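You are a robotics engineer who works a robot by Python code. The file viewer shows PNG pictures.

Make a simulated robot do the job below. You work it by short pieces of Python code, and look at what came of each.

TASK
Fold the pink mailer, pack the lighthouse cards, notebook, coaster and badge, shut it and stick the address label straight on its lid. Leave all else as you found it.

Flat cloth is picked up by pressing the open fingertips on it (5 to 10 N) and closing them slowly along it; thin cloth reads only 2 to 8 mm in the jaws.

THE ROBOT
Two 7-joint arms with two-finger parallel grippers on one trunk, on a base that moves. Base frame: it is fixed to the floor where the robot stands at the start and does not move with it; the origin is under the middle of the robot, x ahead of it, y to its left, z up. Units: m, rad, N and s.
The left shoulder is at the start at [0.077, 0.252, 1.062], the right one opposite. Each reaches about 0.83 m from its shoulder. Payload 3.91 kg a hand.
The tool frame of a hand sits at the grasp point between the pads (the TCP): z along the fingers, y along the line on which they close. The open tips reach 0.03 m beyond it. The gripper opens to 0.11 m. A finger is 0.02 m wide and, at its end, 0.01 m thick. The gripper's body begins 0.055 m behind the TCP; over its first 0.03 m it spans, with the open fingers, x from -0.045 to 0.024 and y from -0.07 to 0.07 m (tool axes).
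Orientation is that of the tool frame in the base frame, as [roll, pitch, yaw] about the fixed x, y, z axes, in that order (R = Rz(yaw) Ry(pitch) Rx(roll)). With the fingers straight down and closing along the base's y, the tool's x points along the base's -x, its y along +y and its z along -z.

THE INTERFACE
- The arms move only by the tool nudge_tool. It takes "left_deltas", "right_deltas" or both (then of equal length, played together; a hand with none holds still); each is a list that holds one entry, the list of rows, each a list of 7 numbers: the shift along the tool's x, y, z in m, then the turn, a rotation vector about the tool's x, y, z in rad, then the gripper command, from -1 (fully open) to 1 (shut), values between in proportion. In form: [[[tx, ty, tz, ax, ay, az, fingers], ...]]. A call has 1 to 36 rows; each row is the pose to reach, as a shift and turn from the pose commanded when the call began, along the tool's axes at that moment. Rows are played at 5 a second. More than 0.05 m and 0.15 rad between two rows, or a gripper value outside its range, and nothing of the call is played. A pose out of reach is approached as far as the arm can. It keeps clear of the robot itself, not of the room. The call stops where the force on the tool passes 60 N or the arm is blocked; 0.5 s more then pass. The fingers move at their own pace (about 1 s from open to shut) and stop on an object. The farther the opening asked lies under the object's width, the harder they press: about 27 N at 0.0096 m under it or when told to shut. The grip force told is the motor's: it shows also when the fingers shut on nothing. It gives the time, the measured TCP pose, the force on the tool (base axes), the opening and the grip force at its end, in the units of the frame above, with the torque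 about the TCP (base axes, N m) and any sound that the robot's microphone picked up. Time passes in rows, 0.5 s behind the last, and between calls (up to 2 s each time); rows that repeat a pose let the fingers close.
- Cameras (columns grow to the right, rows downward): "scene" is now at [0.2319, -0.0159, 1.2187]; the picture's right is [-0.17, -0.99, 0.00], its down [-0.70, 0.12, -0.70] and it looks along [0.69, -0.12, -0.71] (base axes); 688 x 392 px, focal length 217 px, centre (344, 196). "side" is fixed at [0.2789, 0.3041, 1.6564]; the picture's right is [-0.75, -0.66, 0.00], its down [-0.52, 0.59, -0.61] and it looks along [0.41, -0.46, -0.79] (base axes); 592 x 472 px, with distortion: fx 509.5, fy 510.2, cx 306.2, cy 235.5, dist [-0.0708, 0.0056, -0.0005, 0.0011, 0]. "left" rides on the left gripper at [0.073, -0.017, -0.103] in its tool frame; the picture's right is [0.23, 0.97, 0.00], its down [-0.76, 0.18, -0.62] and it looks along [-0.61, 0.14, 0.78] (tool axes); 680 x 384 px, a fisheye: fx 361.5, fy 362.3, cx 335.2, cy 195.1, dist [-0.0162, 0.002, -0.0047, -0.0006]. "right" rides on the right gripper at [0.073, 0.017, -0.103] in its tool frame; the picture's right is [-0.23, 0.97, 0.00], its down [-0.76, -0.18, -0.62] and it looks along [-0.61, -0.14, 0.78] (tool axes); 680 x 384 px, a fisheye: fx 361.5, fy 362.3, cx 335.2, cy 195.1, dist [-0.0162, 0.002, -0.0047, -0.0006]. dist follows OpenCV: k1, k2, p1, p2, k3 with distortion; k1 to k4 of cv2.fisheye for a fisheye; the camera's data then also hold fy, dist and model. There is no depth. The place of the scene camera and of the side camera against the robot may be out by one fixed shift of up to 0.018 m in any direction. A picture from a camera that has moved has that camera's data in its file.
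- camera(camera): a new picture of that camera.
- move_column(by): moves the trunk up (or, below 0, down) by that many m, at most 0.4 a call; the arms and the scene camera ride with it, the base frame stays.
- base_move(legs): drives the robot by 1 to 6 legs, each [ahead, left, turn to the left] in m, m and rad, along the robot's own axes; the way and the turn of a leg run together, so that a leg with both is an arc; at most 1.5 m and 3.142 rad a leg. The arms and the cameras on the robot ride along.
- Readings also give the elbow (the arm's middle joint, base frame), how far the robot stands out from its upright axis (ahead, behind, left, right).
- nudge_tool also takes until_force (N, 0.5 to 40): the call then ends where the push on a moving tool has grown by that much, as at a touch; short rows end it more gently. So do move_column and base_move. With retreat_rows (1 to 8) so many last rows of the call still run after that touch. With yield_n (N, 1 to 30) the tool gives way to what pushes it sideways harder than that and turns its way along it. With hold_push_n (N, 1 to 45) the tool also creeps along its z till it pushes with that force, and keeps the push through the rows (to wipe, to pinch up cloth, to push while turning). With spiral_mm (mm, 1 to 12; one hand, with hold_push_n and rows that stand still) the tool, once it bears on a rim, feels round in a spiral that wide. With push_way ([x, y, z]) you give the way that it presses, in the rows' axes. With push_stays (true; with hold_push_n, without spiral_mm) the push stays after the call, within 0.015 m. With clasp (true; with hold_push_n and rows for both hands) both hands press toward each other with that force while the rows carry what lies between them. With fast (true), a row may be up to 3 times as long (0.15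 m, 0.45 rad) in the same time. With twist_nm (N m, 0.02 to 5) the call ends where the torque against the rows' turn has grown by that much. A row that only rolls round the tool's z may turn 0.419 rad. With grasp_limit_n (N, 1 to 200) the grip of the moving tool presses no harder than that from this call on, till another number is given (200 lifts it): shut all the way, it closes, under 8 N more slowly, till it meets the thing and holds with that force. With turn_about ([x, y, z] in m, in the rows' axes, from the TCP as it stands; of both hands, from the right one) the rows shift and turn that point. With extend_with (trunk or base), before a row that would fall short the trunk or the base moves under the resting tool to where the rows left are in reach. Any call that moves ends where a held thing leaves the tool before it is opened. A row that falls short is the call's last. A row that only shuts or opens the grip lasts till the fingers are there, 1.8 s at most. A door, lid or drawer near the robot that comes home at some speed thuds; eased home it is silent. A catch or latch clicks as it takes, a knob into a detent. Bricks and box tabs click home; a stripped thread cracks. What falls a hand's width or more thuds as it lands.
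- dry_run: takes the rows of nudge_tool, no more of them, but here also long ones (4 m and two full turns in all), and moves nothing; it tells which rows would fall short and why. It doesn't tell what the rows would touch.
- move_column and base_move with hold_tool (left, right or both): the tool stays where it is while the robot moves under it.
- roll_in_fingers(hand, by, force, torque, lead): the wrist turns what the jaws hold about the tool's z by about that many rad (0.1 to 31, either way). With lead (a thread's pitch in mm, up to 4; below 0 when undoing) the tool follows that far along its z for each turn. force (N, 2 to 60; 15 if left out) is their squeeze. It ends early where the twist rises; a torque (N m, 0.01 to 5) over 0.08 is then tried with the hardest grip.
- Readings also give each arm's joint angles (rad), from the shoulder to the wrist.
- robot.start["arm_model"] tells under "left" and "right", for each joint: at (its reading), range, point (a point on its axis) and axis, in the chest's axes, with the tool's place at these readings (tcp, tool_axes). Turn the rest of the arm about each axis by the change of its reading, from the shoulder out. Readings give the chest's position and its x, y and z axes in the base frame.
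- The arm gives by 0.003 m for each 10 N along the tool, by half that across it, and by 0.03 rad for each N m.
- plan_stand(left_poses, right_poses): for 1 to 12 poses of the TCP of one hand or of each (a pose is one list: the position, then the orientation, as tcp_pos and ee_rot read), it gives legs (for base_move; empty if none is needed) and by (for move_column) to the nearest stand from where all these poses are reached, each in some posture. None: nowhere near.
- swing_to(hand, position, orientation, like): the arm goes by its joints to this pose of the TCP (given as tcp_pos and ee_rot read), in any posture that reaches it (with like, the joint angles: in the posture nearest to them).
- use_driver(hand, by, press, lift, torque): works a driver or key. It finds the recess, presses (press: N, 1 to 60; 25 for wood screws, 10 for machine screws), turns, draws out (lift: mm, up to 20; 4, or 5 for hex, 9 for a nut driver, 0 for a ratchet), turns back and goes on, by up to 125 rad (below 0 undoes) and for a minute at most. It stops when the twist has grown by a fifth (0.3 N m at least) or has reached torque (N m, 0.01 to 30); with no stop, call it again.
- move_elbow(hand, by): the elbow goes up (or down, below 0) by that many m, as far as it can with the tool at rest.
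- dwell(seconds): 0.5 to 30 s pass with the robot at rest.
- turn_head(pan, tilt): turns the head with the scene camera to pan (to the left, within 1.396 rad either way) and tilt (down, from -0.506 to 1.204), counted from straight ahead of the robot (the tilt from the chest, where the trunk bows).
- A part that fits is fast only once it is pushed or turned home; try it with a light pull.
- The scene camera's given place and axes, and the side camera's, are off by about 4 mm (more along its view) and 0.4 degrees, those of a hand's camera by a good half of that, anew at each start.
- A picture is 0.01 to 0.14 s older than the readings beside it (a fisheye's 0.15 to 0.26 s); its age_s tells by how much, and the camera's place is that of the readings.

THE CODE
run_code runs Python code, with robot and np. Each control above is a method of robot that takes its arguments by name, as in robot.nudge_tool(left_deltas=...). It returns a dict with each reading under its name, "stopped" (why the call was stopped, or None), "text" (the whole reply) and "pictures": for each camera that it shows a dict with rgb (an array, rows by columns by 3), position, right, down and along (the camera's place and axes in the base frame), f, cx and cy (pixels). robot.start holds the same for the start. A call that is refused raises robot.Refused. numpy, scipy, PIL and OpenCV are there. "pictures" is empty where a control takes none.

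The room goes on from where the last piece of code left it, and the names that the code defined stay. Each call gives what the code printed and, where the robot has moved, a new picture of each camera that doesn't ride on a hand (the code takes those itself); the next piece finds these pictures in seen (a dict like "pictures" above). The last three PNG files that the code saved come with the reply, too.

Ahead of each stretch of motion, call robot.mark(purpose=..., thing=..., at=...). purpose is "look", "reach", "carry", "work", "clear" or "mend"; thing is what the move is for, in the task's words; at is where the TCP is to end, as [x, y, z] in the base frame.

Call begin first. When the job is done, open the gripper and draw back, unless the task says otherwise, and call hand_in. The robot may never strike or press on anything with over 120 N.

Request:
begin()

```text
The code runs in /workdir/runs/start0.
time_s: 0.0
left_tcp_pos: [0.5303, 0.0813, 1.0601]
left_ee_rot: [-3.141, -0.001, -3.14]
left_contact_force: [0.7, -0.7, -0.1]
left_wrist_torque: [0.04, 0.0, 0.0]
left_width: 0.11
left_gripper_force: 0.1
left_joint angles: [2.464, 0.354, -1.478, 1.447, -1.281, 1.808, -2.0]
left_elbow: [0.3804, 0.3396, 1.1676]
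right_tcp_pos: [0.3741, -0.3303, 1.0443]
right_ee_rot: [3.141, 0.002, -3.142]
right_contact_force: [-0.5, 0.9, -0.1]
right_wrist_torque: [-0.02, 0.0, -0.01]
right_width: 0.1102
right_gripper_force: 0.0
right_joint angles: [0.405, 2.149, 0.482, 2.173, 2.196, -1.464, 0.756]
right_elbow: [0.134, -0.5228, 1.2491]
trunk travel left (down, up): [-0.325, 0.189]
robot x, y, heading: [0.0023, 0.0024, 0.002]
stands out: [0.58, 0.311, 0.408, 0.604]
chest position: [0.0603, -0.0005, 1.0723]
chest axes: [[0.8457, 0.0, -0.5337], [0.0, 1.0, 0.0], [0.5337, 0.0, 0.8457]]
head pan, tilt: [-0.169, 0.791]
at 0 s; pictures: scene, side
```

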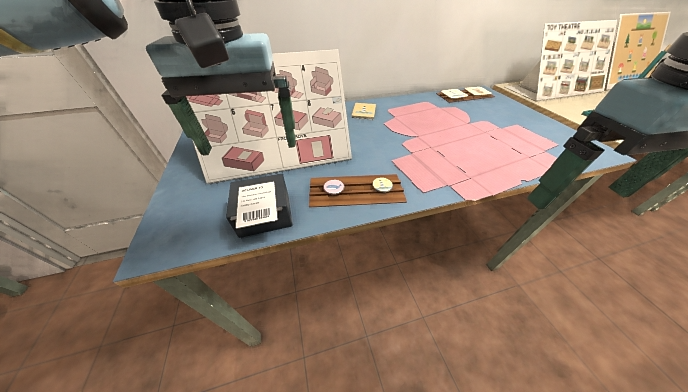

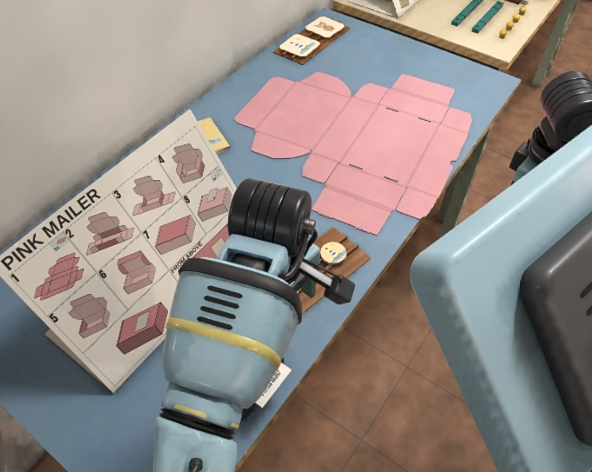

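```python
from PIL import Image
import json
print(robot.start.keys())
print(robot.start['text'])
print(robot.start['arm_model'])
for k,v in robot.start['pictures'].items():
    print(k,{a:b for a,b in v.items() if a!='rgb'})
def save(p,name,scale=2,box=None):
    im=Image.fromarray(p['rgb'] if isinstance(p,dict) else p)
    if box: im=im.crop(box)
    im=im.resize((int(im.width*scale),int(im.height*scale)),Image.LANCZOS)
    im.save(name)
P0=robot.start['pictures']
l=robot.camera(camera='left'); r=robot.camera(camera='right')
print(l.keys()); print(l['text'])
print({a:b for a,b in l['pictures']['left'].items() if a!='rgb'})
save(l['pictures']['left'],'l.png',2); save(r['pictures']['right'],'r.png',2)
save(P0['side'],'s.png',2.5)
```

```text
dict_keys(['stopped', 'text', 'time_s', 'left_tcp_pos', 'left_ee_rot', 'left_contact_force', 'left_wrist_torque', 'left_width', 'left_gripper_force', 'left_joint angles', 'left_elbow', 'right_tcp_pos', 'right_ee_rot', 'right_contact_force', 'right_wrist_torque', 'right_width', 'right_gripper_force', 'right_joint angles', 'right_elbow', 'trunk travel left (down, up)', 'robot x, y, heading', 'stands out', 'chest position', 'chest axes', 'head pan, tilt', 'pictures', 'arm_model'])
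time_s: 0.0
left_tcp_pos: [0.5303, 0.0813, 1.0601]
left_ee_rot: [-3.141, -0.001, -3.14]
left_contact_force: [0.7, -0.7, -0.1]
left_wrist_torque: [0.04, 0.0, 0.0]
left_width: 0.11
left_gripper_force: 0.1
left_joint angles: [2.464, 0.354, -1.478, 1.447, -1.281, 1.808, -2.0]
left_elbow: [0.3804, 0.3396, 1.1676]
right_tcp_pos: [0.3741, -0.3303, 1.0443]
right_ee_rot: [3.141, 0.002, -3.142]
right_contact_force: [-0.5, 0.9, -0.1]
right_wrist_torque: [-0.02, 0.0, -0.01]
right_width: 0.1102
right_gripper_force: 0.0
right_joint angles: [0.405, 2.149, 0.482, 2.173, 2.196, -1.464, 0.756]
right_elbow: [0.134, -0.5228, 1.2491]
trunk travel left (down, up): [-0.325, 0.189]
robot x, y, heading: [0.0023, 0.0024, 0.002]
stands out: [0.58, 0.311, 0.408, 0.604]
chest position: [0.0603, -0.0005, 1.0723]
chest axes: [[0.8457, 0.0, -0.5337], [0.0, 1.0, 0.0], [0.5337, 0.0, 0.8457]]
head pan, tilt: [-0.169, 0.791]
{'left': {'at': [2.46423, 0.35395, -1.47899, 1.44618, -1.28177, 1.80781, -1.99927], 'range': [[-1.15192, 2.96706], [-0.40143, 2.56563], [-2.56563, 2.56563], [0.03491, 2.51327], [-2.86234, 2.86234], [-2.00713, 2.00713], [-3.00197, 3.00197]], 'point': [[0.02, 0.182, 0.0], [0.02, 0.252, 0.0], [0.0787, 0.2866, 0.073], [0.22, 0.3393, 0.253], [0.2583, 0.2662, 0.3143], [0.3036, 0.0816, 0.401], [0.3329, 0.0816, 0.3545]], 'axis': [[0.0, -1.0, 0.0], [-0.7792, 0.0, 0.6268], [-0.5879, -0.3466, -0.7309], [0.7958, -0.086, -0.5994], [-0.2168, 0.8838, -0.4146], [0.7688, 0.4163, 0.4854], [-0.5339, 0.0001, 0.8455]], 'slides': [False, False, False, False, False, False, False], 'tcp': [0.405, 0.0816, 0.2403], 'tool_axes': [[-0.8455, -0.0009, -0.5339], [-0.0007, 1.0, -0.0005], [0.5339, -0.0001, -0.8455]]}, 'right': {'at': [0.40439, 2.14885, 0.48101, 2.17241, 2.1958, -1.46451, 0.75643], 'range': [[-1.15192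, 2.96706], [-0.40143, 2.56563], [-2.56563, 2.56563], [0.03491, 2.51327], [-2.86234, 2.86234], [-2.00713, 2.00713], [-3.00197, 3.00197]], 'point': [[0.02, -0.182, 0.0], [0.02, -0.252, 0.0], [-0.0015, -0.3356, 0.0502], [-0.0317, -0.5231, 0.1883], [0.0399, -0.4725, 0.2419], [0.1794, -0.3299, 0.304], [0.2088, -0.3299, 0.2575]], 'axis': [[0.0, -1.0, 0.0], [-0.9194, 0.0, -0.3934], [-0.215, -0.8375, 0.5023], [-0.7175, 0.4844, 0.5005], [0.6679, 0.6824, 0.297], [0.5801, -0.7273, 0.3666], [0.5344, 0.0002, -0.8452]], 'slides': [False, False, False, False, False, False, False], 'tcp': [0.281, -0.3299, 0.1434], 'tool_axes': [[-0.8452, 0.0, -0.5344], [-0.0001, 1.0, 0.0002], [0.5344, 0.0002, -0.8452]]}}
scene {'position': array([ 0.2319, -0.0159,  1.2187]), 'right': array([-0.1681, -0.9858,  0.    ]), 'down': array([-0.7011,  0.1196, -0.703 ]), 'along': array([ 0.693 , -0.1182, -0.7112]), 'f': 216.9, 'cx': 344.0, 'cy': 196.0, 'age_s': 0.096}
right {'position': array([ 0.3004, -0.3126,  1.148 ]), 'right': array([2.267e-01, 9.739e-01, 9.000e-04]), 'down': array([ 0.7607, -0.1777,  0.6243]), 'along': array([ 0.6081, -0.1409, -0.7812]), 'f': 361.5, 'cx': 335.2, 'cy': 195.1, 'fy': 362.3, 'dist': array([-0.0162,  0.002 , -0.0047, -0.0006]), 'model': 'fisheye', 'age_s': 0.235}
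left {'position': array([0.4555, 0.0644, 1.1627]), 'right': array([-2.276e-01,  9.738e-01, -8.000e-04]), 'down': array([0.7606, 0.1784, 0.6243]), 'along': array([ 0.608 ,  0.1416, -0.7813]), 'f': 361.5, 'cx': 335.2, 'cy': 195.1, 'fy': 362.3, 'dist': array([-0.0162,  0.002 , -0.0047, -0.0006]), 'model': 'fisheye', 'age_s': 0.171}
side {'position': array([0.2789, 0.3041, 1.6564]), 'right': array([-0.7485, -0.6631,  0.    ]), 'down': array([-0.5235,  0.591 , -0.6137]), 'along': array([ 0.4069, -0.4594, -0.7895]), 'f': 509.5, 'cx': 306.2, 'cy': 235.5, 'fy': 510.2, 'dist': array([-0.0708,  0.0056, -0.0005,  0.0011,  0.    ]), 'model': 'radial', 'age_s': 0.077}
dict_keys(['stopped', 'text', 'taken', 'pictures'])
taken
{'position': array([0.4555, 0.0644, 1.1627]), 'right': array([-2.276e-01,  9.738e-01, -8.000e-04]), 'down': array([0.7606, 0.1784, 0.6243]), 'along': array([ 0.608 ,  0.1416, -0.7813]), 'f': 361.5, 'cx': 335.2, 'cy': 195.1, 'fy': 362.3, 'dist': array([-0.0162,  0.002 , -0.0047, -0.0006]), 'model': 'fisheye', 'age_s': 0.171}
at 0 s; pictures: l.png, r.png, s.png
```

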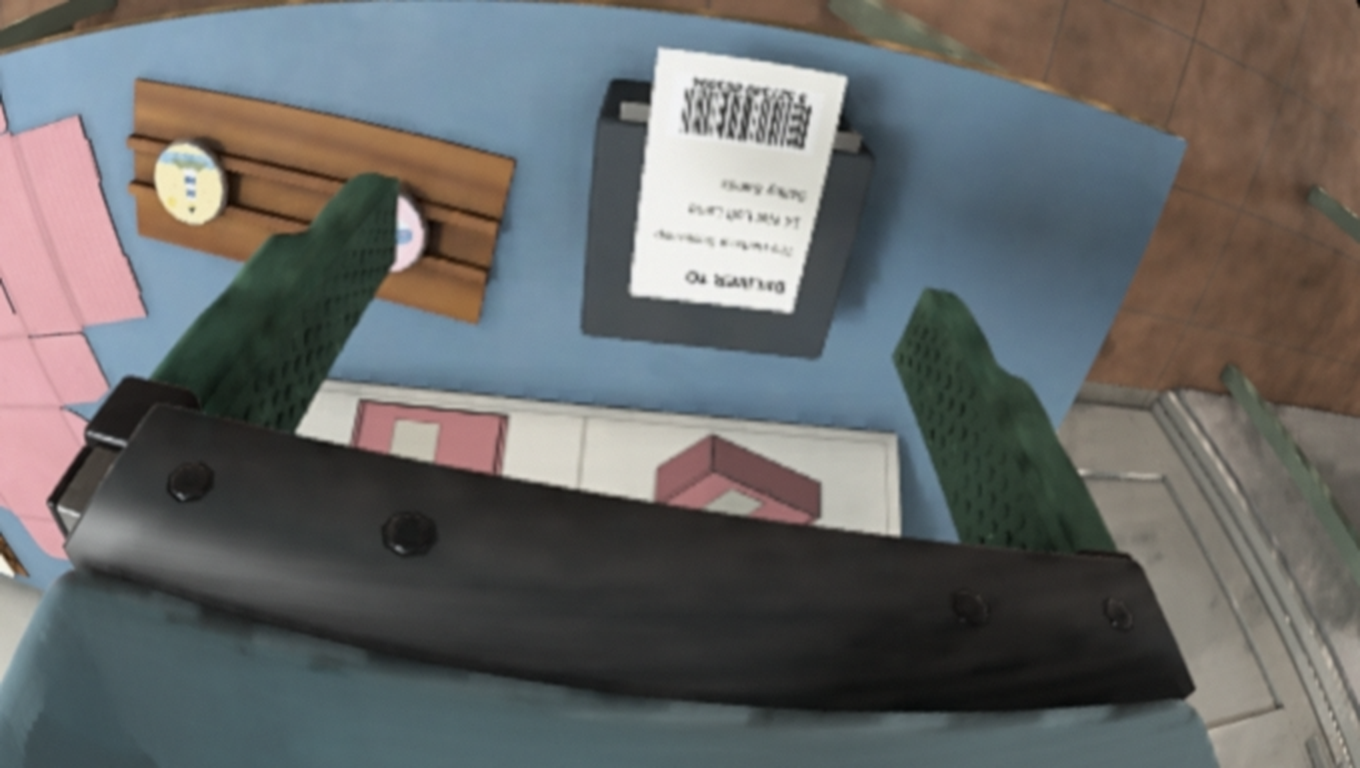

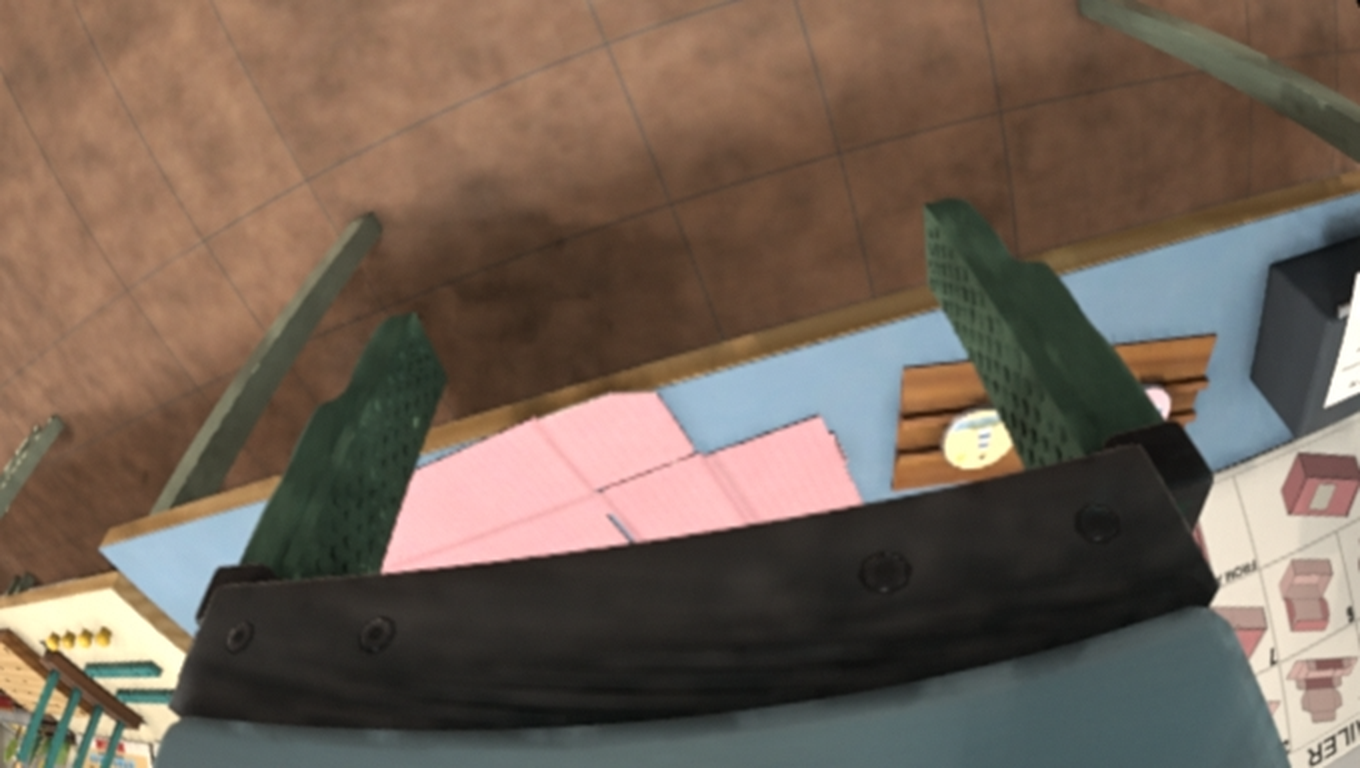

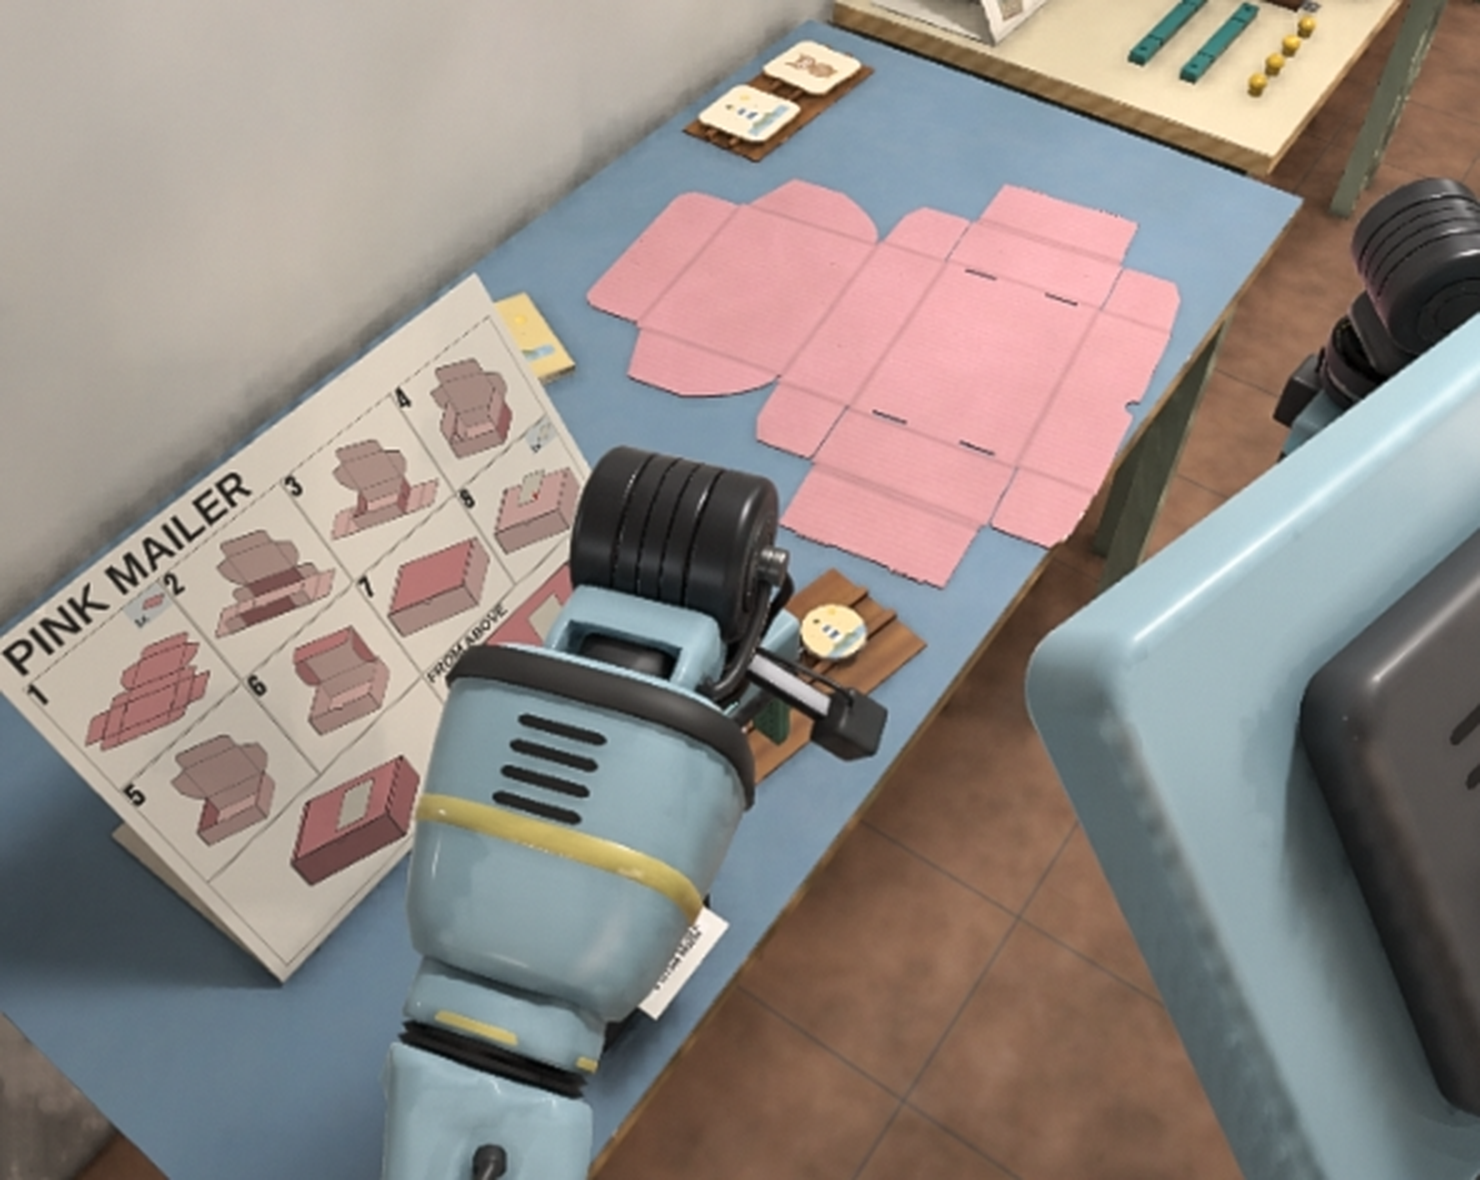

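```python
save(P0['side'],'s.png',5,(0,100,260,400))
save(P0['scene'],'c.png',5,(130,30,400,250))
save(P0['scene'],'c2.png',5,(340,50,660,230))
```

```text
at 0 s; pictures: s.png, c.png, c2.png
```

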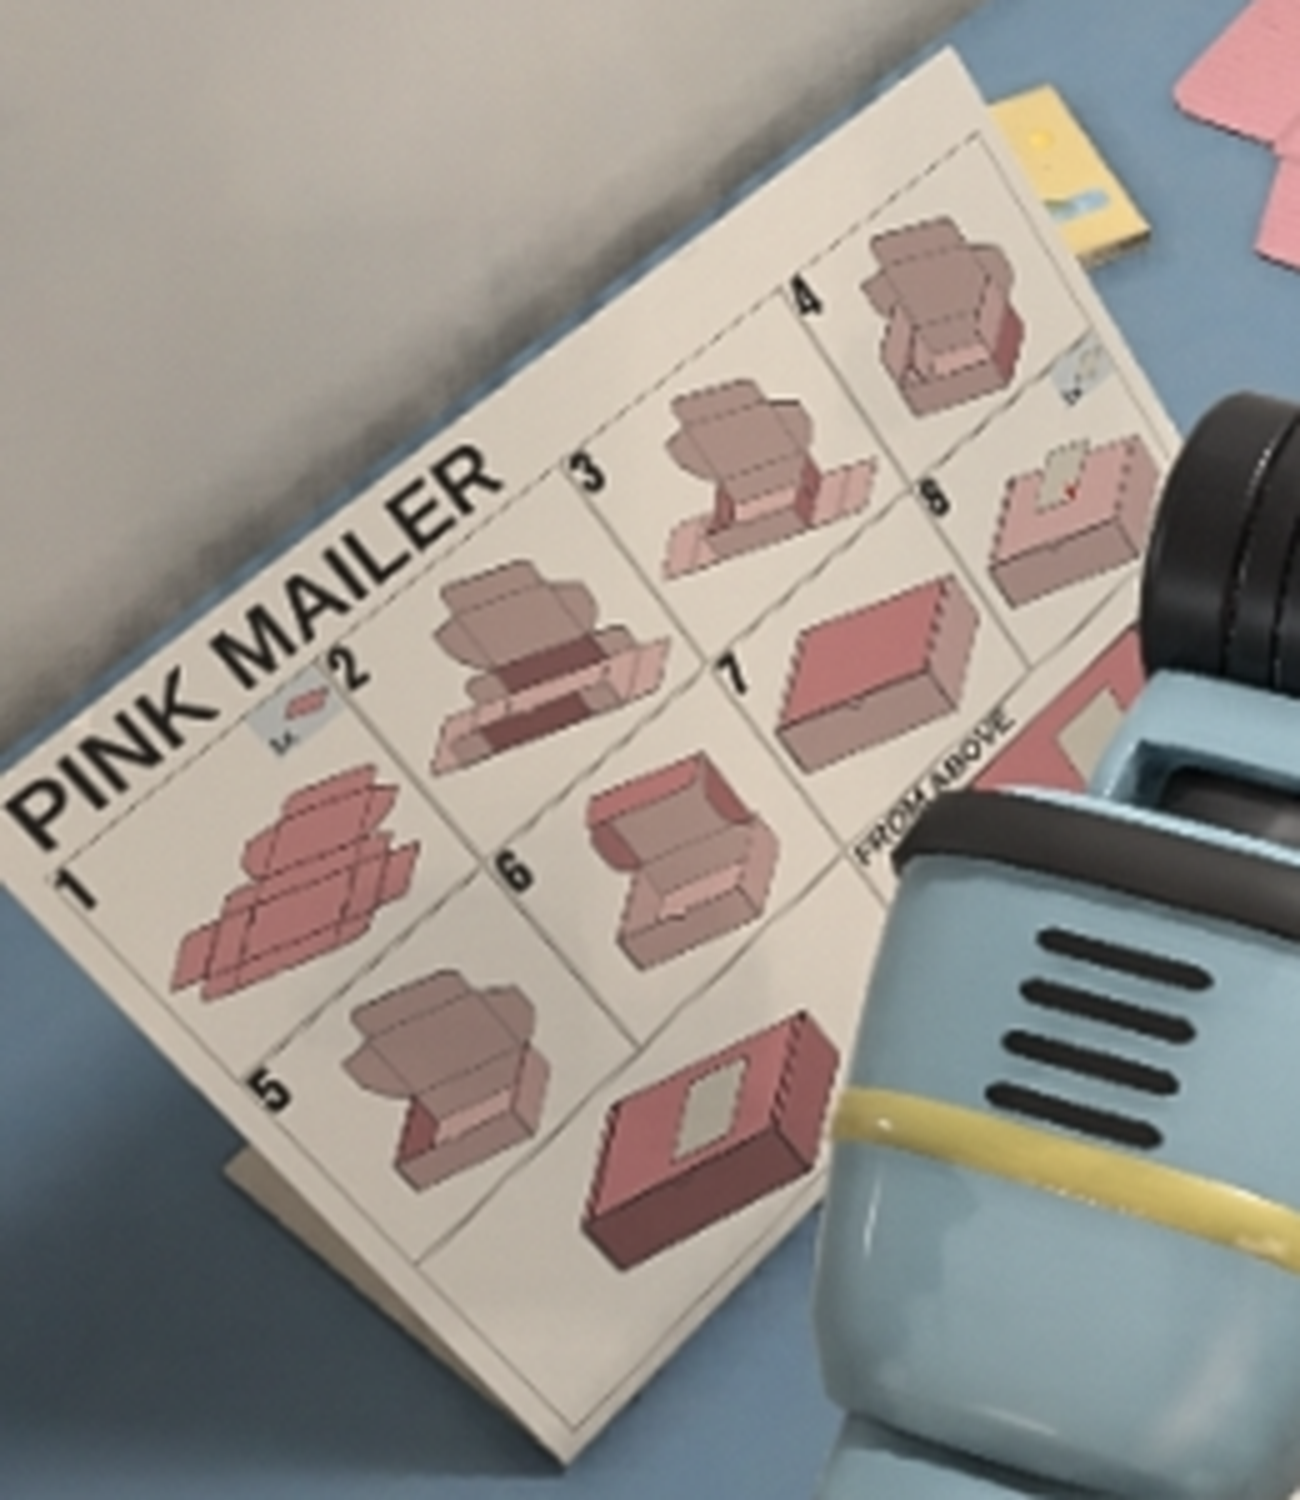

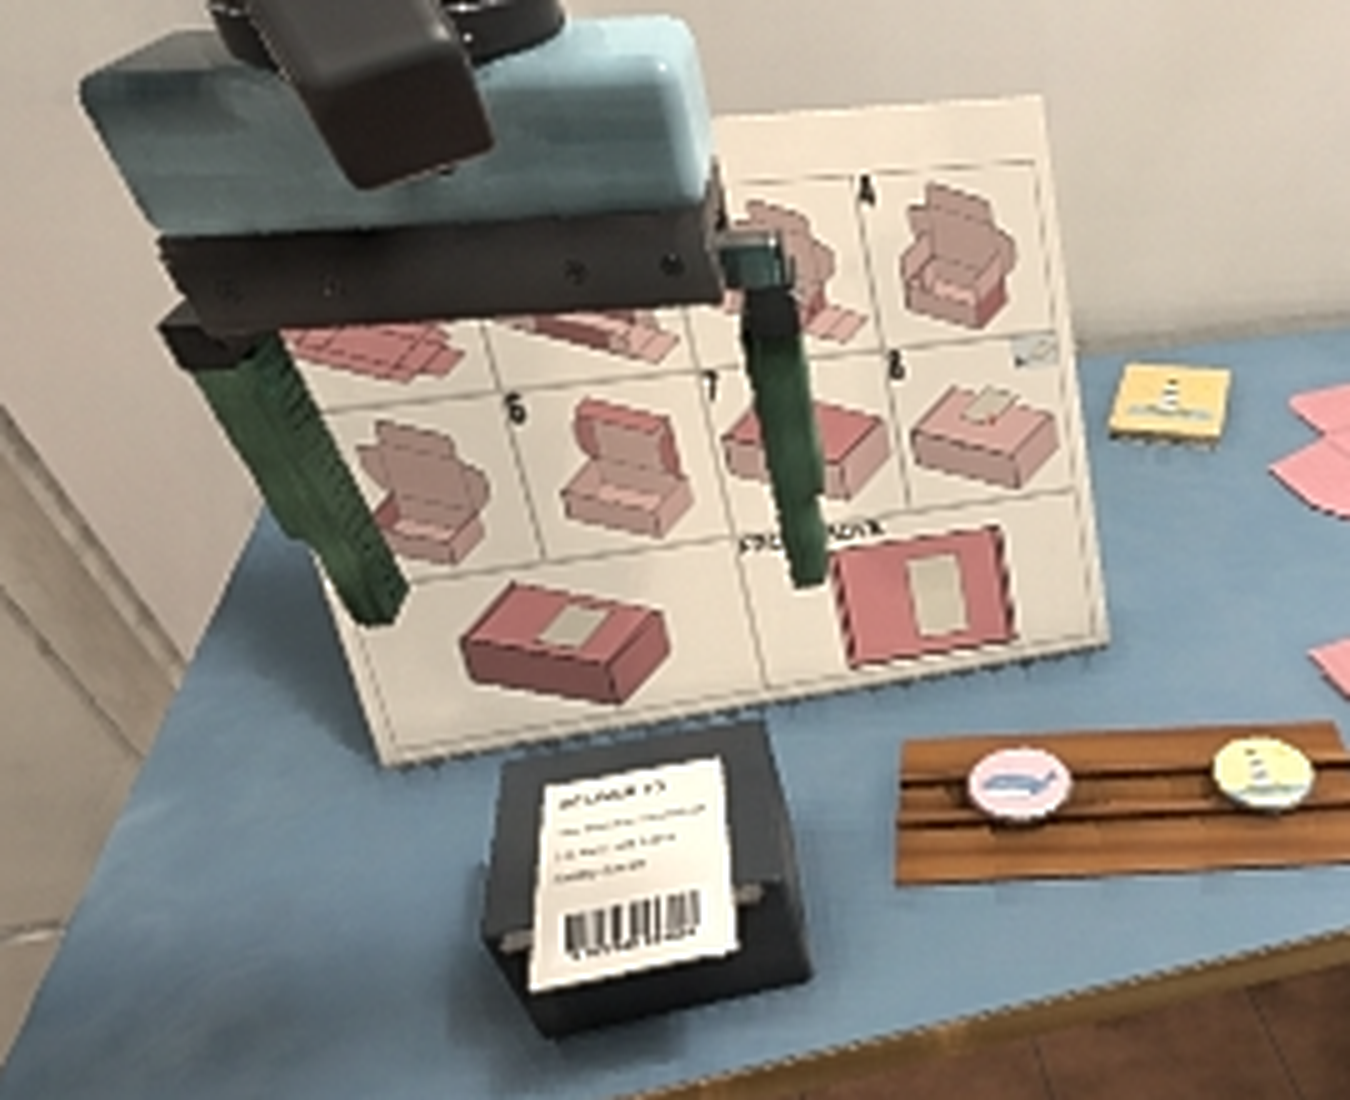

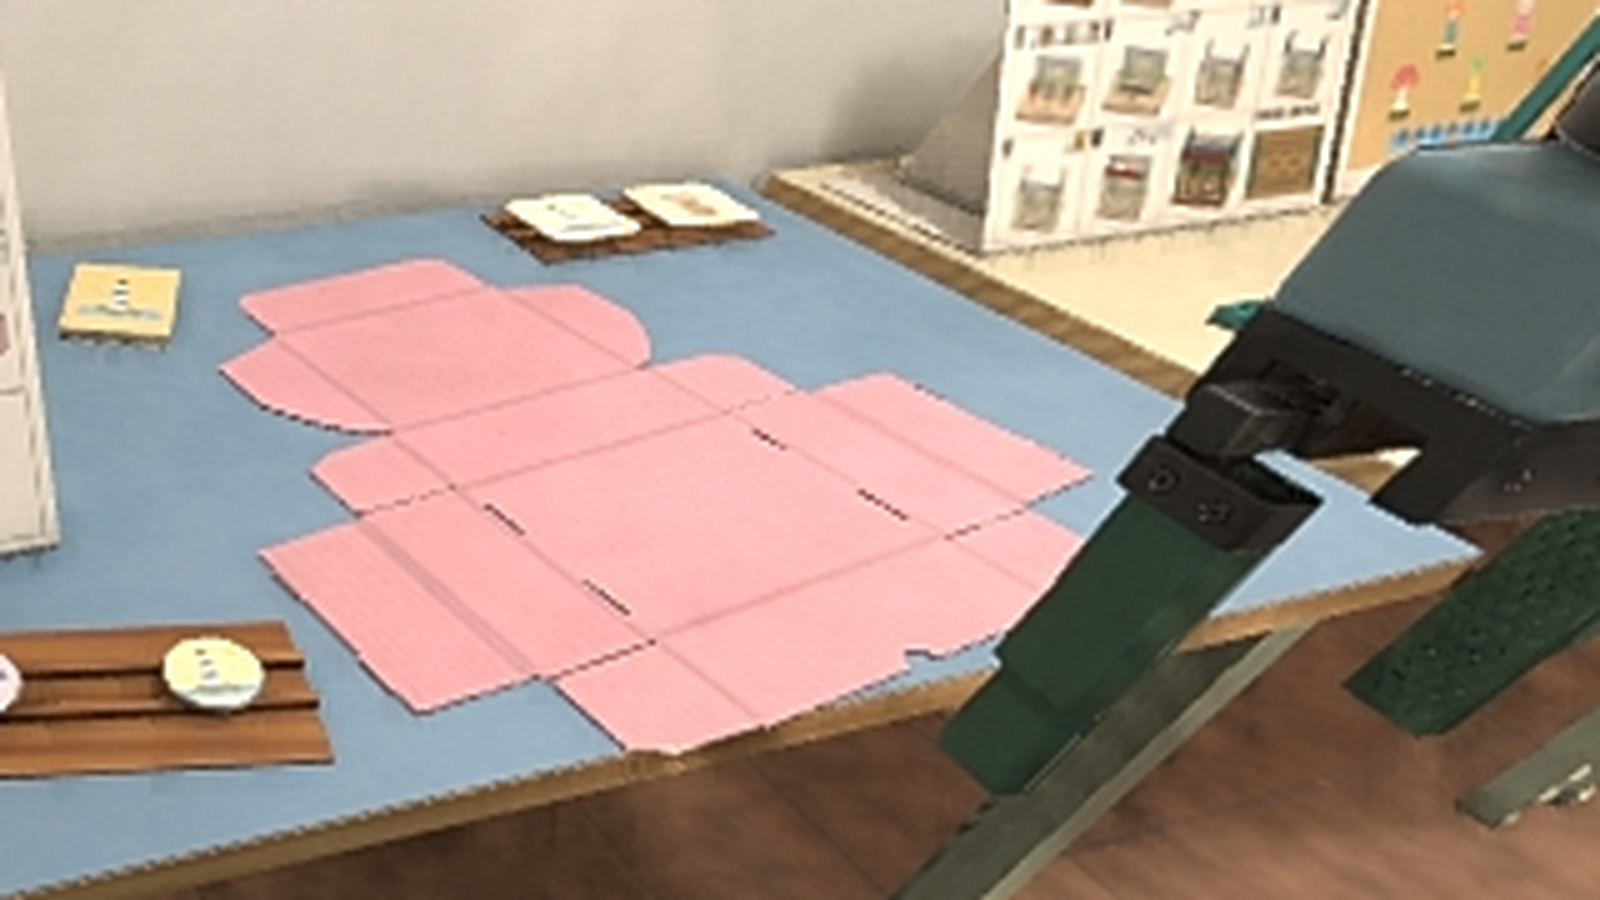

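```python
import cv2
from scipy.spatial.transform import Rotation as Rot
np.set_printoptions(precision=4,suppress=True,linewidth=160)
def camR(p): return np.array([p['right'],p['down'],p['along']]).T
def Kof(p): return np.array([[p['f'],0,p['cx']],[0,p.get('fy',p['f']),p['cy']],[0,0,1.]])
def ray(p,uv):
    uv=np.array(uv,float).reshape(-1,1,2); K=Kof(p)
    m=p.get('model')
    if m=='fisheye': n=cv2.fisheye.undistortPoints(uv,K,np.array(p['dist'],float))
    elif m=='radial': n=cv2.undistortPoints(uv,K,np.array(p['dist'],float))
    else: n=cv2.undistortPoints(uv,K,None)
    n=n.reshape(-1,2); d=np.c_[n,np.ones(len(n))]@camR(p).T
    return d/np.linalg.norm(d,axis=1,keepdims=True)
def proj(p,X):
    X=np.array(X,float).reshape(-1,3); c=(X-p['position'])@camR(p)
    m=p.get('model'); fx=p['f']; fy=p.get('fy',fx)
    if m=='fisheye':
        r=np.hypot(c[:,0],c[:,1])+1e-12; th=np.arctan2(r,c[:,2]); k=p['dist']
        td=th*(1+k[0]*th**2+k[1]*th**4+k[2]*th**6+k[3]*th**8)
        x=c[:,0]/r*td; y=c[:,1]/r*td
        x[th>1.4]=1e3
    else:
        x=c[:,0]/c[:,2]; y=c[:,1]/c[:,2]
        if m=='radial':
            k1,k2,p1,p2,k3=p['dist']; r2=x*x+y*y; g=1+k1*r2+k2*r2**2+k3*r2**3
            x,y=x*g+2*p1*x*y+p2*(r2+2*x*x), y*g+p1*(r2+2*y*y)+2*p2*x*y
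        x[c[:,2]<=0]=1e3
    return np.c_[x*fx+p['cx'],y*fy+p['cy']]
def onz(p,uv,z):
    d=ray(p,uv); t=(z-p['position'][2])/d[:,2]
    return p['position']+d*t[:,None]
def tri(obs):
    A=np.zeros((3,3)); b=np.zeros(3); L=[]
    for p,uv in obs:
        d=ray(p,uv)[0]; M=np.eye(3)-np.outer(d,d); A+=M; b+=M@p['position']; L.append((M,p['position']))
    X=np.linalg.solve(A,b)
    return X,[round(float(np.linalg.norm(M@(X-o))),4) for M,o in L]
def ortho(p,z,xr,yr,res=0.001):
    xs=np.arange(xr[1],xr[0],-res); ys=np.arange(yr[1],yr[0],-res)
    Y,X=np.meshgrid(ys,xs)
    uv=proj(p,np.c_[X.ravel(),Y.ravel(),np.full(X.size,z)]).astype(np.float32)
    return cv2.remap(p['rgb'],uv[:,0].reshape(X.shape),uv[:,1].reshape(X.shape),cv2.INTER_CUBIC)
L0=l['pictures']['left']; R0=r['pictures']['right']; S0=P0['side']; C0=P0['scene']
def c2(u,v): return (340+(u+.5)/5-.5,50+(v+.5)/5-.5)
def s25(u,v): return ((u+.5)/2.5-.5,(v+.5)/2.5-.5)
def h2(u,v): return ((u+.5)/2-.5,(v+.5)/2-.5)
print('front-left corner of left wing',tri([(L0,h2(79,115)),(R0,h2(821,416))]), tri([(C0,c2(420,712)),(S0,s25(945,587))]))
print('tray corner',tri([(L0,h2(137,78)),(R0,h2(904,367))]), tri([(C0,c2(333,762)),(S0,s25(926,648))]))
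print('tray corner2',tri([(L0,h2(517,158)),(R0,h2(1217,334))]))
print('far corner of left wing', tri([(C0,c2(259,553)),(S0,s25(781,525))]),tri([(L0,h2(146,315)),(C0,c2(259,553))]))
print('right wing', tri([(C0,c2(1092,473)),(S0,s25(1138,225))]),tri([(C0,c2(886,373)),(S0,s25(1003,184))]))
print('table corner', tri([(C0,c2(1482,549)),(S0,s25(1302,200))]),tri([(C0,c2(1482,549)),(R0,h2(100,547))]))
```

```text
front-left corner of left wing (array([ 0.6019, -0.286 ,  0.8097]), [0.0023, 0.0023]) (array([ 0.603 , -0.2911,  0.8146]), [0.0032, 0.0032])
tray corner (array([ 0.5768, -0.2311,  0.8081]), [0.0021, 0.0021]) (array([ 0.5792, -0.2339,  0.8102]), [0.0038, 0.0038])
tray corner2 (array([0.6008, 0.0144, 0.8081]), [0.0019, 0.0019])
far corner of left wing (array([ 0.7506, -0.2505,  0.8166]), [0.0036, 0.0036]) (array([ 0.7506, -0.2512,  0.8132]), [0.0054, 0.0054])
right wing (array([ 0.7364, -0.8233,  0.8239]), [0.0036, 0.0036]) (array([ 0.8935, -0.7978,  0.8174]), [0.0053, 0.0053])
table corner (array([ 0.624 , -0.9903,  0.8227]), [0.0033, 0.0033]) (array([ 0.5735, -0.8745,  0.8704]), [0.0016, 0.0016])
at 0 s; pictures: none, as the robot has not moved
```

```python
from PIL import ImageDraw
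def grid(img,xr,yr,res,step=0.05):
    im=Image.fromarray(img); d=ImageDraw.Draw(im)
    for x in np.arange(np.ceil(xr[0]/step)*step,xr[1],step):
        v=(xr[1]-x)/res; d.line([(0,v),(12,v)],fill=(0,0,0)); d.text((14,v-5),f'{x:.2f}',fill=(0,0,0))
        for y in np.arange(np.ceil(yr[0]/step)*step,yr[1],step):
            u=(yr[1]-y)/res; d.line([(u-2,v),(u+2,v)],fill=(0,0,255)); d.line([(u,v-2),(u,v+2)],fill=(0,0,255))
    for y in np.arange(np.ceil(yr[0]/step)*step,yr[1],step):
        u=(yr[1]-y)/res; d.line([(u,0),(u,12)],fill=(0,0,0)); d.text((u-12,14),f'{y:.2f}',fill=(0,0,0))
    return im
xr=(0.45,1.35); yr=(-1.1,0.4)
grid(ortho(S0,0.81,xr,yr),xr,yr,0.001).save('a.png')
grid(ortho(C0,0.81,xr,yr),xr,yr,0.001).save('b.png')
```

```text
at 0 s; pictures: a.png, b.png
```

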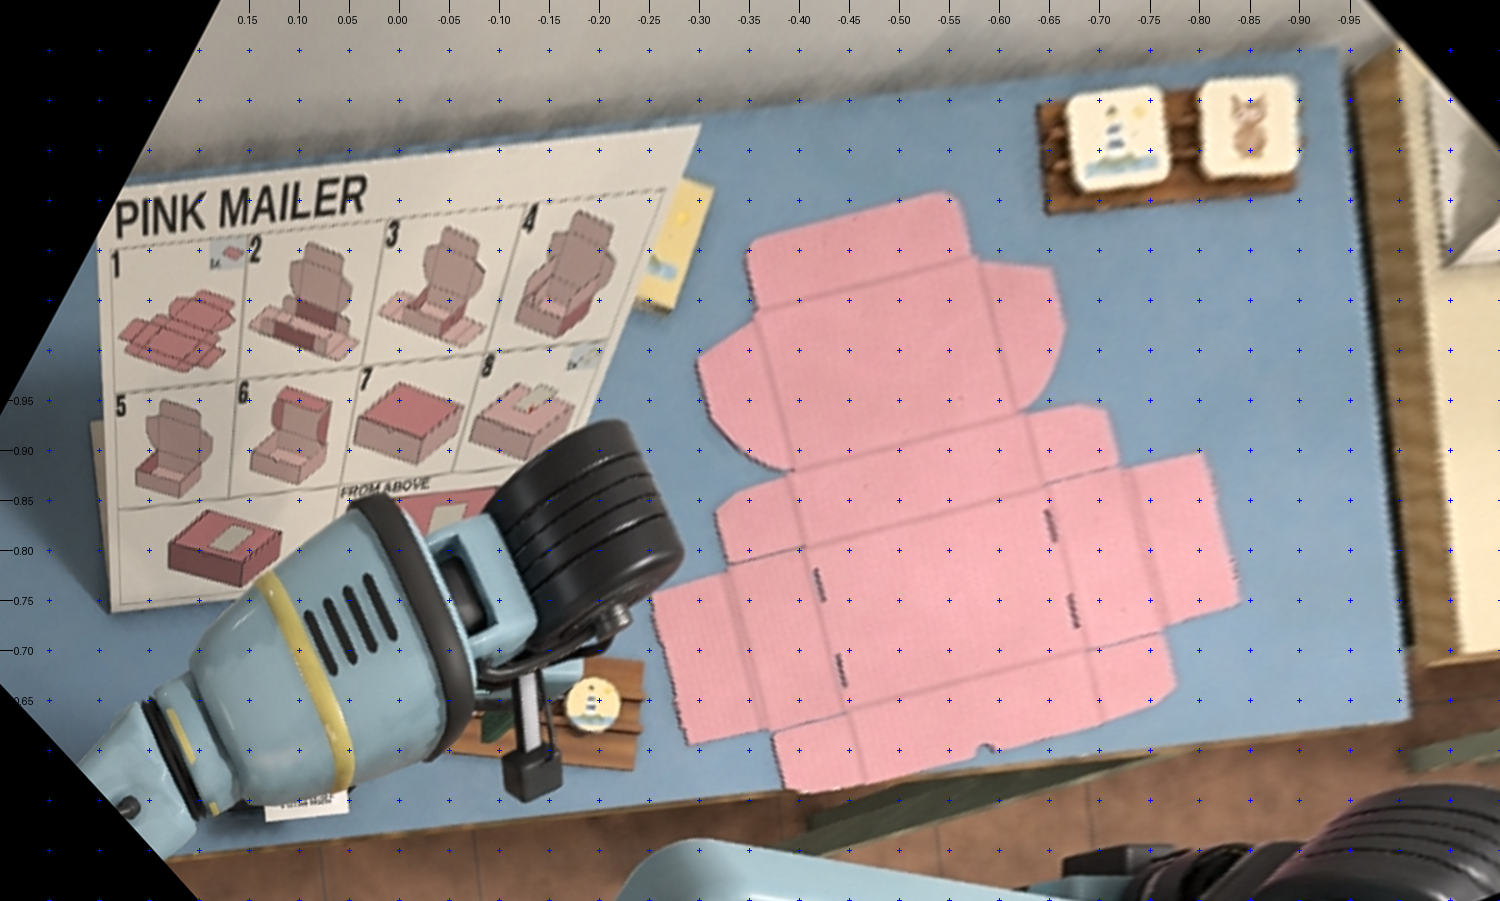

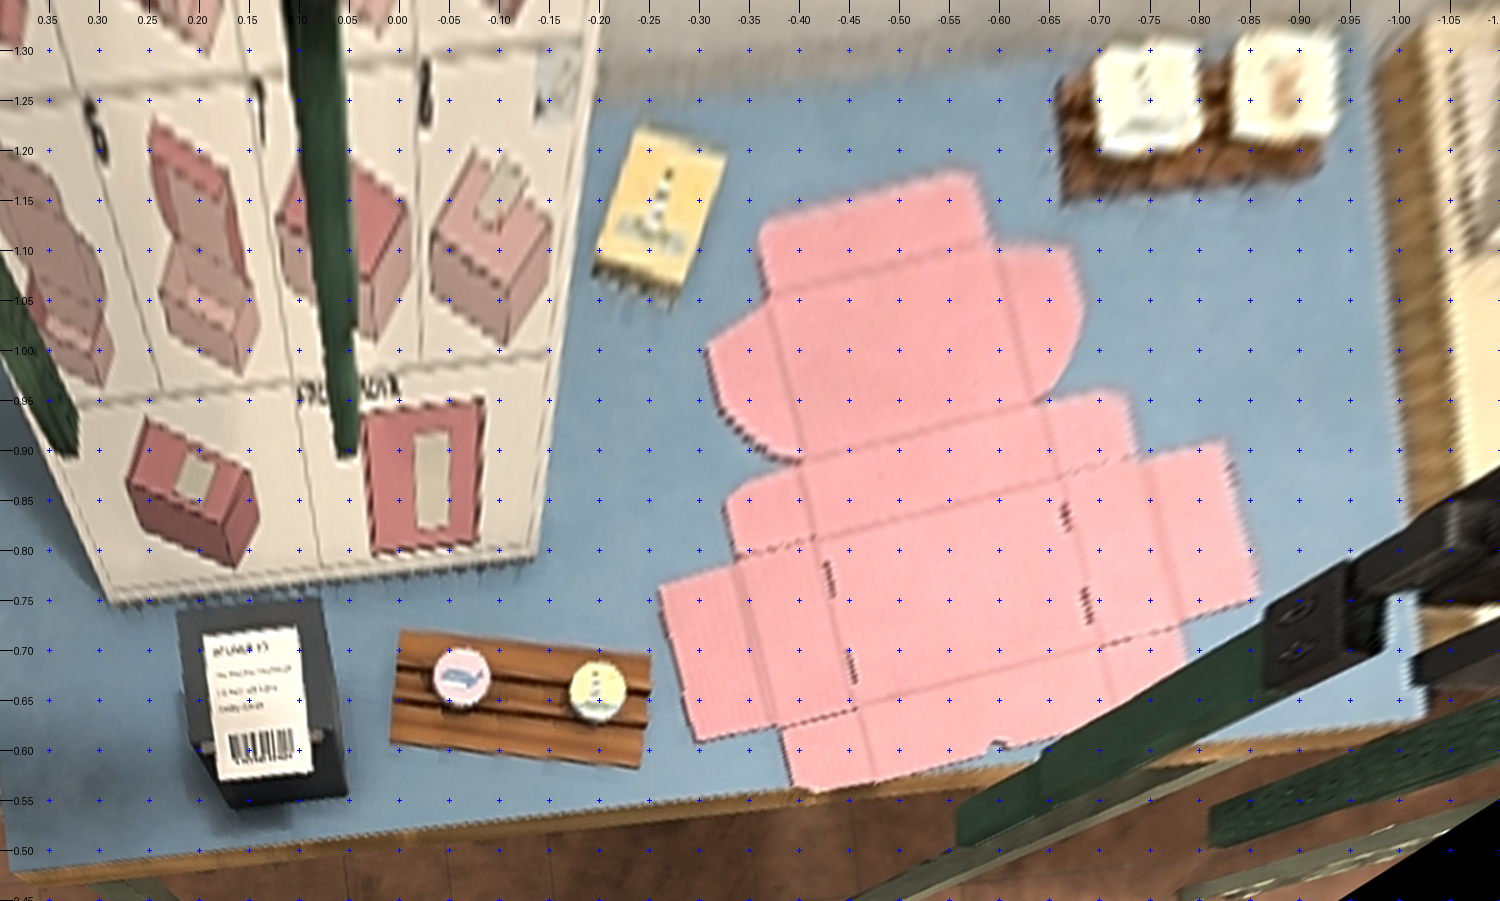

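```python
def down(yaw,tilt=0):
    R=Rot.from_euler('z',yaw)*Rot.from_euler('y',-tilt)*Rot.from_euler('xyz',[np.pi,0,np.pi])
    return list(R.as_euler('xyz'))
for name,kw in dict(
 blank=dict(left_poses=[[0.75,-0.5,0.84]+down(0.24),[0.68,-0.25,0.84]+down(0.24),[1.0,-0.45,0.84]+down(0.24)],right_poses=[[0.75,-0.6,0.84]+down(0.24),[0.82,-0.85,0.84]+down(0.24),[0.58,-0.6,0.84]+down(0.24)]),
 coaster=dict(right_poses=[[1.19,-0.71,0.84]+down(0.1)]),
 coaster_t=dict(right_poses=[[1.19,-0.71,0.84]+down(0.1,0.5)]),
 book=dict(left_poses=[[1.11,-0.25,0.84]+down(-0.3)]),
 ).items():
    try:
        o=robot.plan_stand(**kw); print(name,o['text'])
    except Exception as e: print(name,e)
```

```text
blank legs: [[0.375, -0.6, 0.0], [0.0, 0.0, -0.262]]
by: 0.1
coaster legs: [[0.525, -0.45, 0.0], [0.0, 0.0, 0.524]]
by: 0.1
coaster_t legs: [[0.45, -0.45, 0.0], [0.0, 0.0, 0.262]]
by: 0.0
book legs: [[0.525, -0.3, 0.0], [0.0, 0.0, -0.262]]
by: 0.1
at 0 s; pictures: scene, side
```

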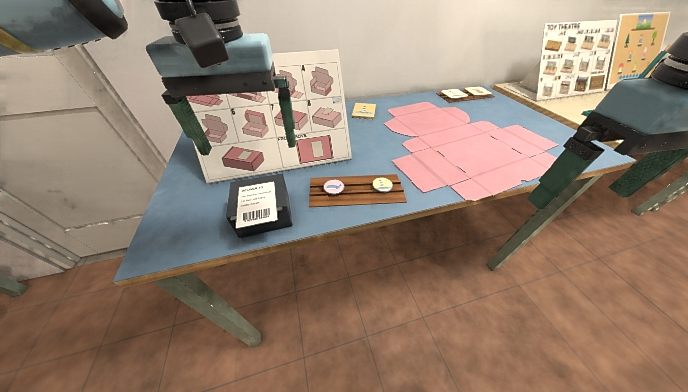

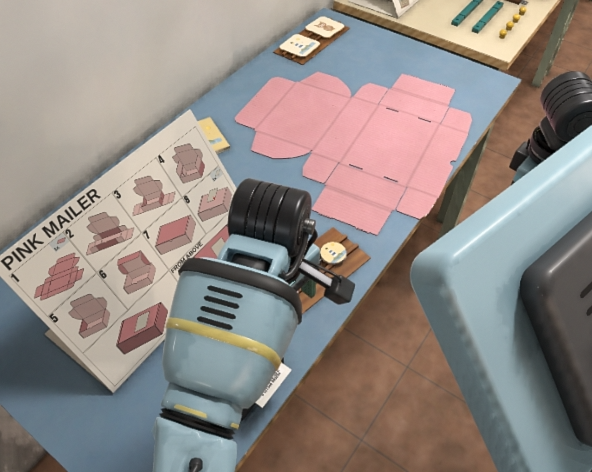

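```python
print('leg feet',onz(C0,[(493,268),(254,344)],0), onz(R0,[h2(372,218),h2(1088,8)],0))
def s5(u,v): return ((u+.5)/5-.5,100+(v+.5)/5-.5)
def c5(u,v): return (130+(u+.5)/5-.5,30+(v+.5)/5-.5)
print('card top right',tri([(S0,s5(948,45)),(C0,c5(1041,94))]))
print('card bottom',onz(C0,[c5(1110,642),c5(385,768)],0.81), onz(S0,[s5(567,1465),s5(224,1170)],0.81))
AM=robot.start['arm_model']
ST=dict(robot.start)
def upd(o):
    for k,v in o.items():
        if k not in('pictures',): ST[k]=v
    return o
def chest():
    return np.array(ST['chest position']),np.array(ST['chest axes']).T
def fk(h,q,ch=None):
    m=AM[h]; c,Rc=ch or chest()
    R=np.eye(3); t=np.zeros(3); pts=[]
    for i in range(7):
        p=np.array(m['point'][i]); a=np.array(m['axis'][i]); a/=np.linalg.norm(a)
        pts.append(c+Rc@(R@p+t))
        Ri=Rot.from_rotvec(a*(q[i]-m['at'][i])).as_matrix()
        t=R@(p-Ri@p)+t; R=R@Ri
    return c+Rc@(R@np.array(m['tcp'])+t), Rc@R@np.array(m['tool_axes']).T, np.array(pts)
for h in('left','right'):
    p,R,pts=fk(h,ST[h+'_joint angles']); print(p,Rot.from_matrix(R).as_euler('xyz')); print(pts)
```

```text
leg feet [[ 0.6768 -0.9909  0.    ]
 [ 0.5229  0.3653  0.    ]] [[ 0.6761 -0.961   0.    ]
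 [ 0.546   0.3593  0.    ]]
card top right (array([ 0.9291, -0.1142,  1.0781]), [0.0042, 0.0042])
card bottom [[ 0.7948 -0.1366  0.81  ]
 [ 0.745   0.2888  0.81  ]] [[0.7374 0.2889 0.81  ]
 [0.9276 0.3097 0.81  ]]
[0.5307 0.0809 1.0595] [-3.1408 -0.0003  3.1405]
[[0.0772 0.1815 1.0616]
 [0.0772 0.2515 1.0616]
 [0.1658 0.2861 1.092 ]
 [0.3814 0.3388 1.1688]
 [0.4464 0.2657 1.2003]
 [0.5308 0.081  1.2495]
 [0.5307 0.081  1.1946]]
[ 0.3744 -0.3301  1.0439] [ 3.1412  0.0022 -3.1402]
[[ 0.0772 -0.1825  1.0616]
 [ 0.0772 -0.2525  1.0616]
 [ 0.0858 -0.3361  1.1156]
 [ 0.1339 -0.5236  1.2486]
 [ 0.223  -0.4729  1.2558]
 [ 0.374  -0.3301  1.234 ]
 [ 0.3741 -0.3301  1.179 ]]
at 0 s; pictures: none, as the robot has not moved
```

```python
def leg_to(x,y,th):
    x0,y0,t0=ST['robot x, y, heading']; d=np.array([x-x0,y-y0]); c,s=np.cos(t0),np.sin(t0)
    d=np.array([[c,s],[-s,c]])@d; a=th-t0
    if abs(a)>1e-4:
        V=np.array([[np.sin(a)/a,-(1-np.cos(a))/a],[(1-np.cos(a))/a,np.sin(a)/a]]); d=np.linalg.solve(V,d)
    return [float(d[0]),float(d[1]),float(a)]
robot.mark(purpose='reach',thing='pink mailer',at=[0.77,-0.43,1.06])
o=upd(robot.base_move(legs=[leg_to(0.27,-0.635,0.24)])); print(o['text'])
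def cam(n): return robot.camera(camera=n)['pictures'][n]
L1=cam('left'); R1=cam('right'); C1=cam('scene'); S1=cam('side')
save(L1,'l.png'); save(C1,'c.png',2.3); save(R1,'r.png')
```

```text
time_s: 6.1
left_tcp_pos: [0.7655, -0.4131, 1.0613]
left_ee_rot: [3.141, 0.0, -2.902]
left_contact_force: [0.0, -0.1, -0.2]
left_wrist_torque: [-0.03, -0.01, 0.0]
left_width: 0.11
left_gripper_force: 0.0
left_joint angles: [2.464, 0.354, -1.478, 1.447, -1.281, 1.808, -2.0]
left_elbow: [0.5587, -0.1984, 1.169]
right_tcp_pos: [0.71, -0.8497, 1.0444]
right_ee_rot: [-3.14, 0.001, -2.903]
right_contact_force: [-0.5, 0.6, 0.1]
right_wrist_torque: [0.0, -0.02, 0.0]
right_width: 0.1102
right_gripper_force: 0.1
right_joint angles: [0.405, 2.149, 0.482, 2.173, 2.196, -1.464, 0.756]
right_elbow: [0.522, -1.094, 1.2473]
trunk travel left (down, up): [-0.325, 0.189]
robot x, y, heading: [0.2686, -0.6213, 0.234]
stands out: [0.58, 0.312, 0.408, 0.604]
chest position: [0.326, -0.6031, 1.072]
chest axes: [[0.8217, 0.2002, -0.5336], [-0.237, 0.9715, -0.0004], [0.5183, 0.1268, 0.8457]]
head pan, tilt: [-0.169, 0.791]
at 6 s; pictures: scene, side, l.png, c.png, r.png
```

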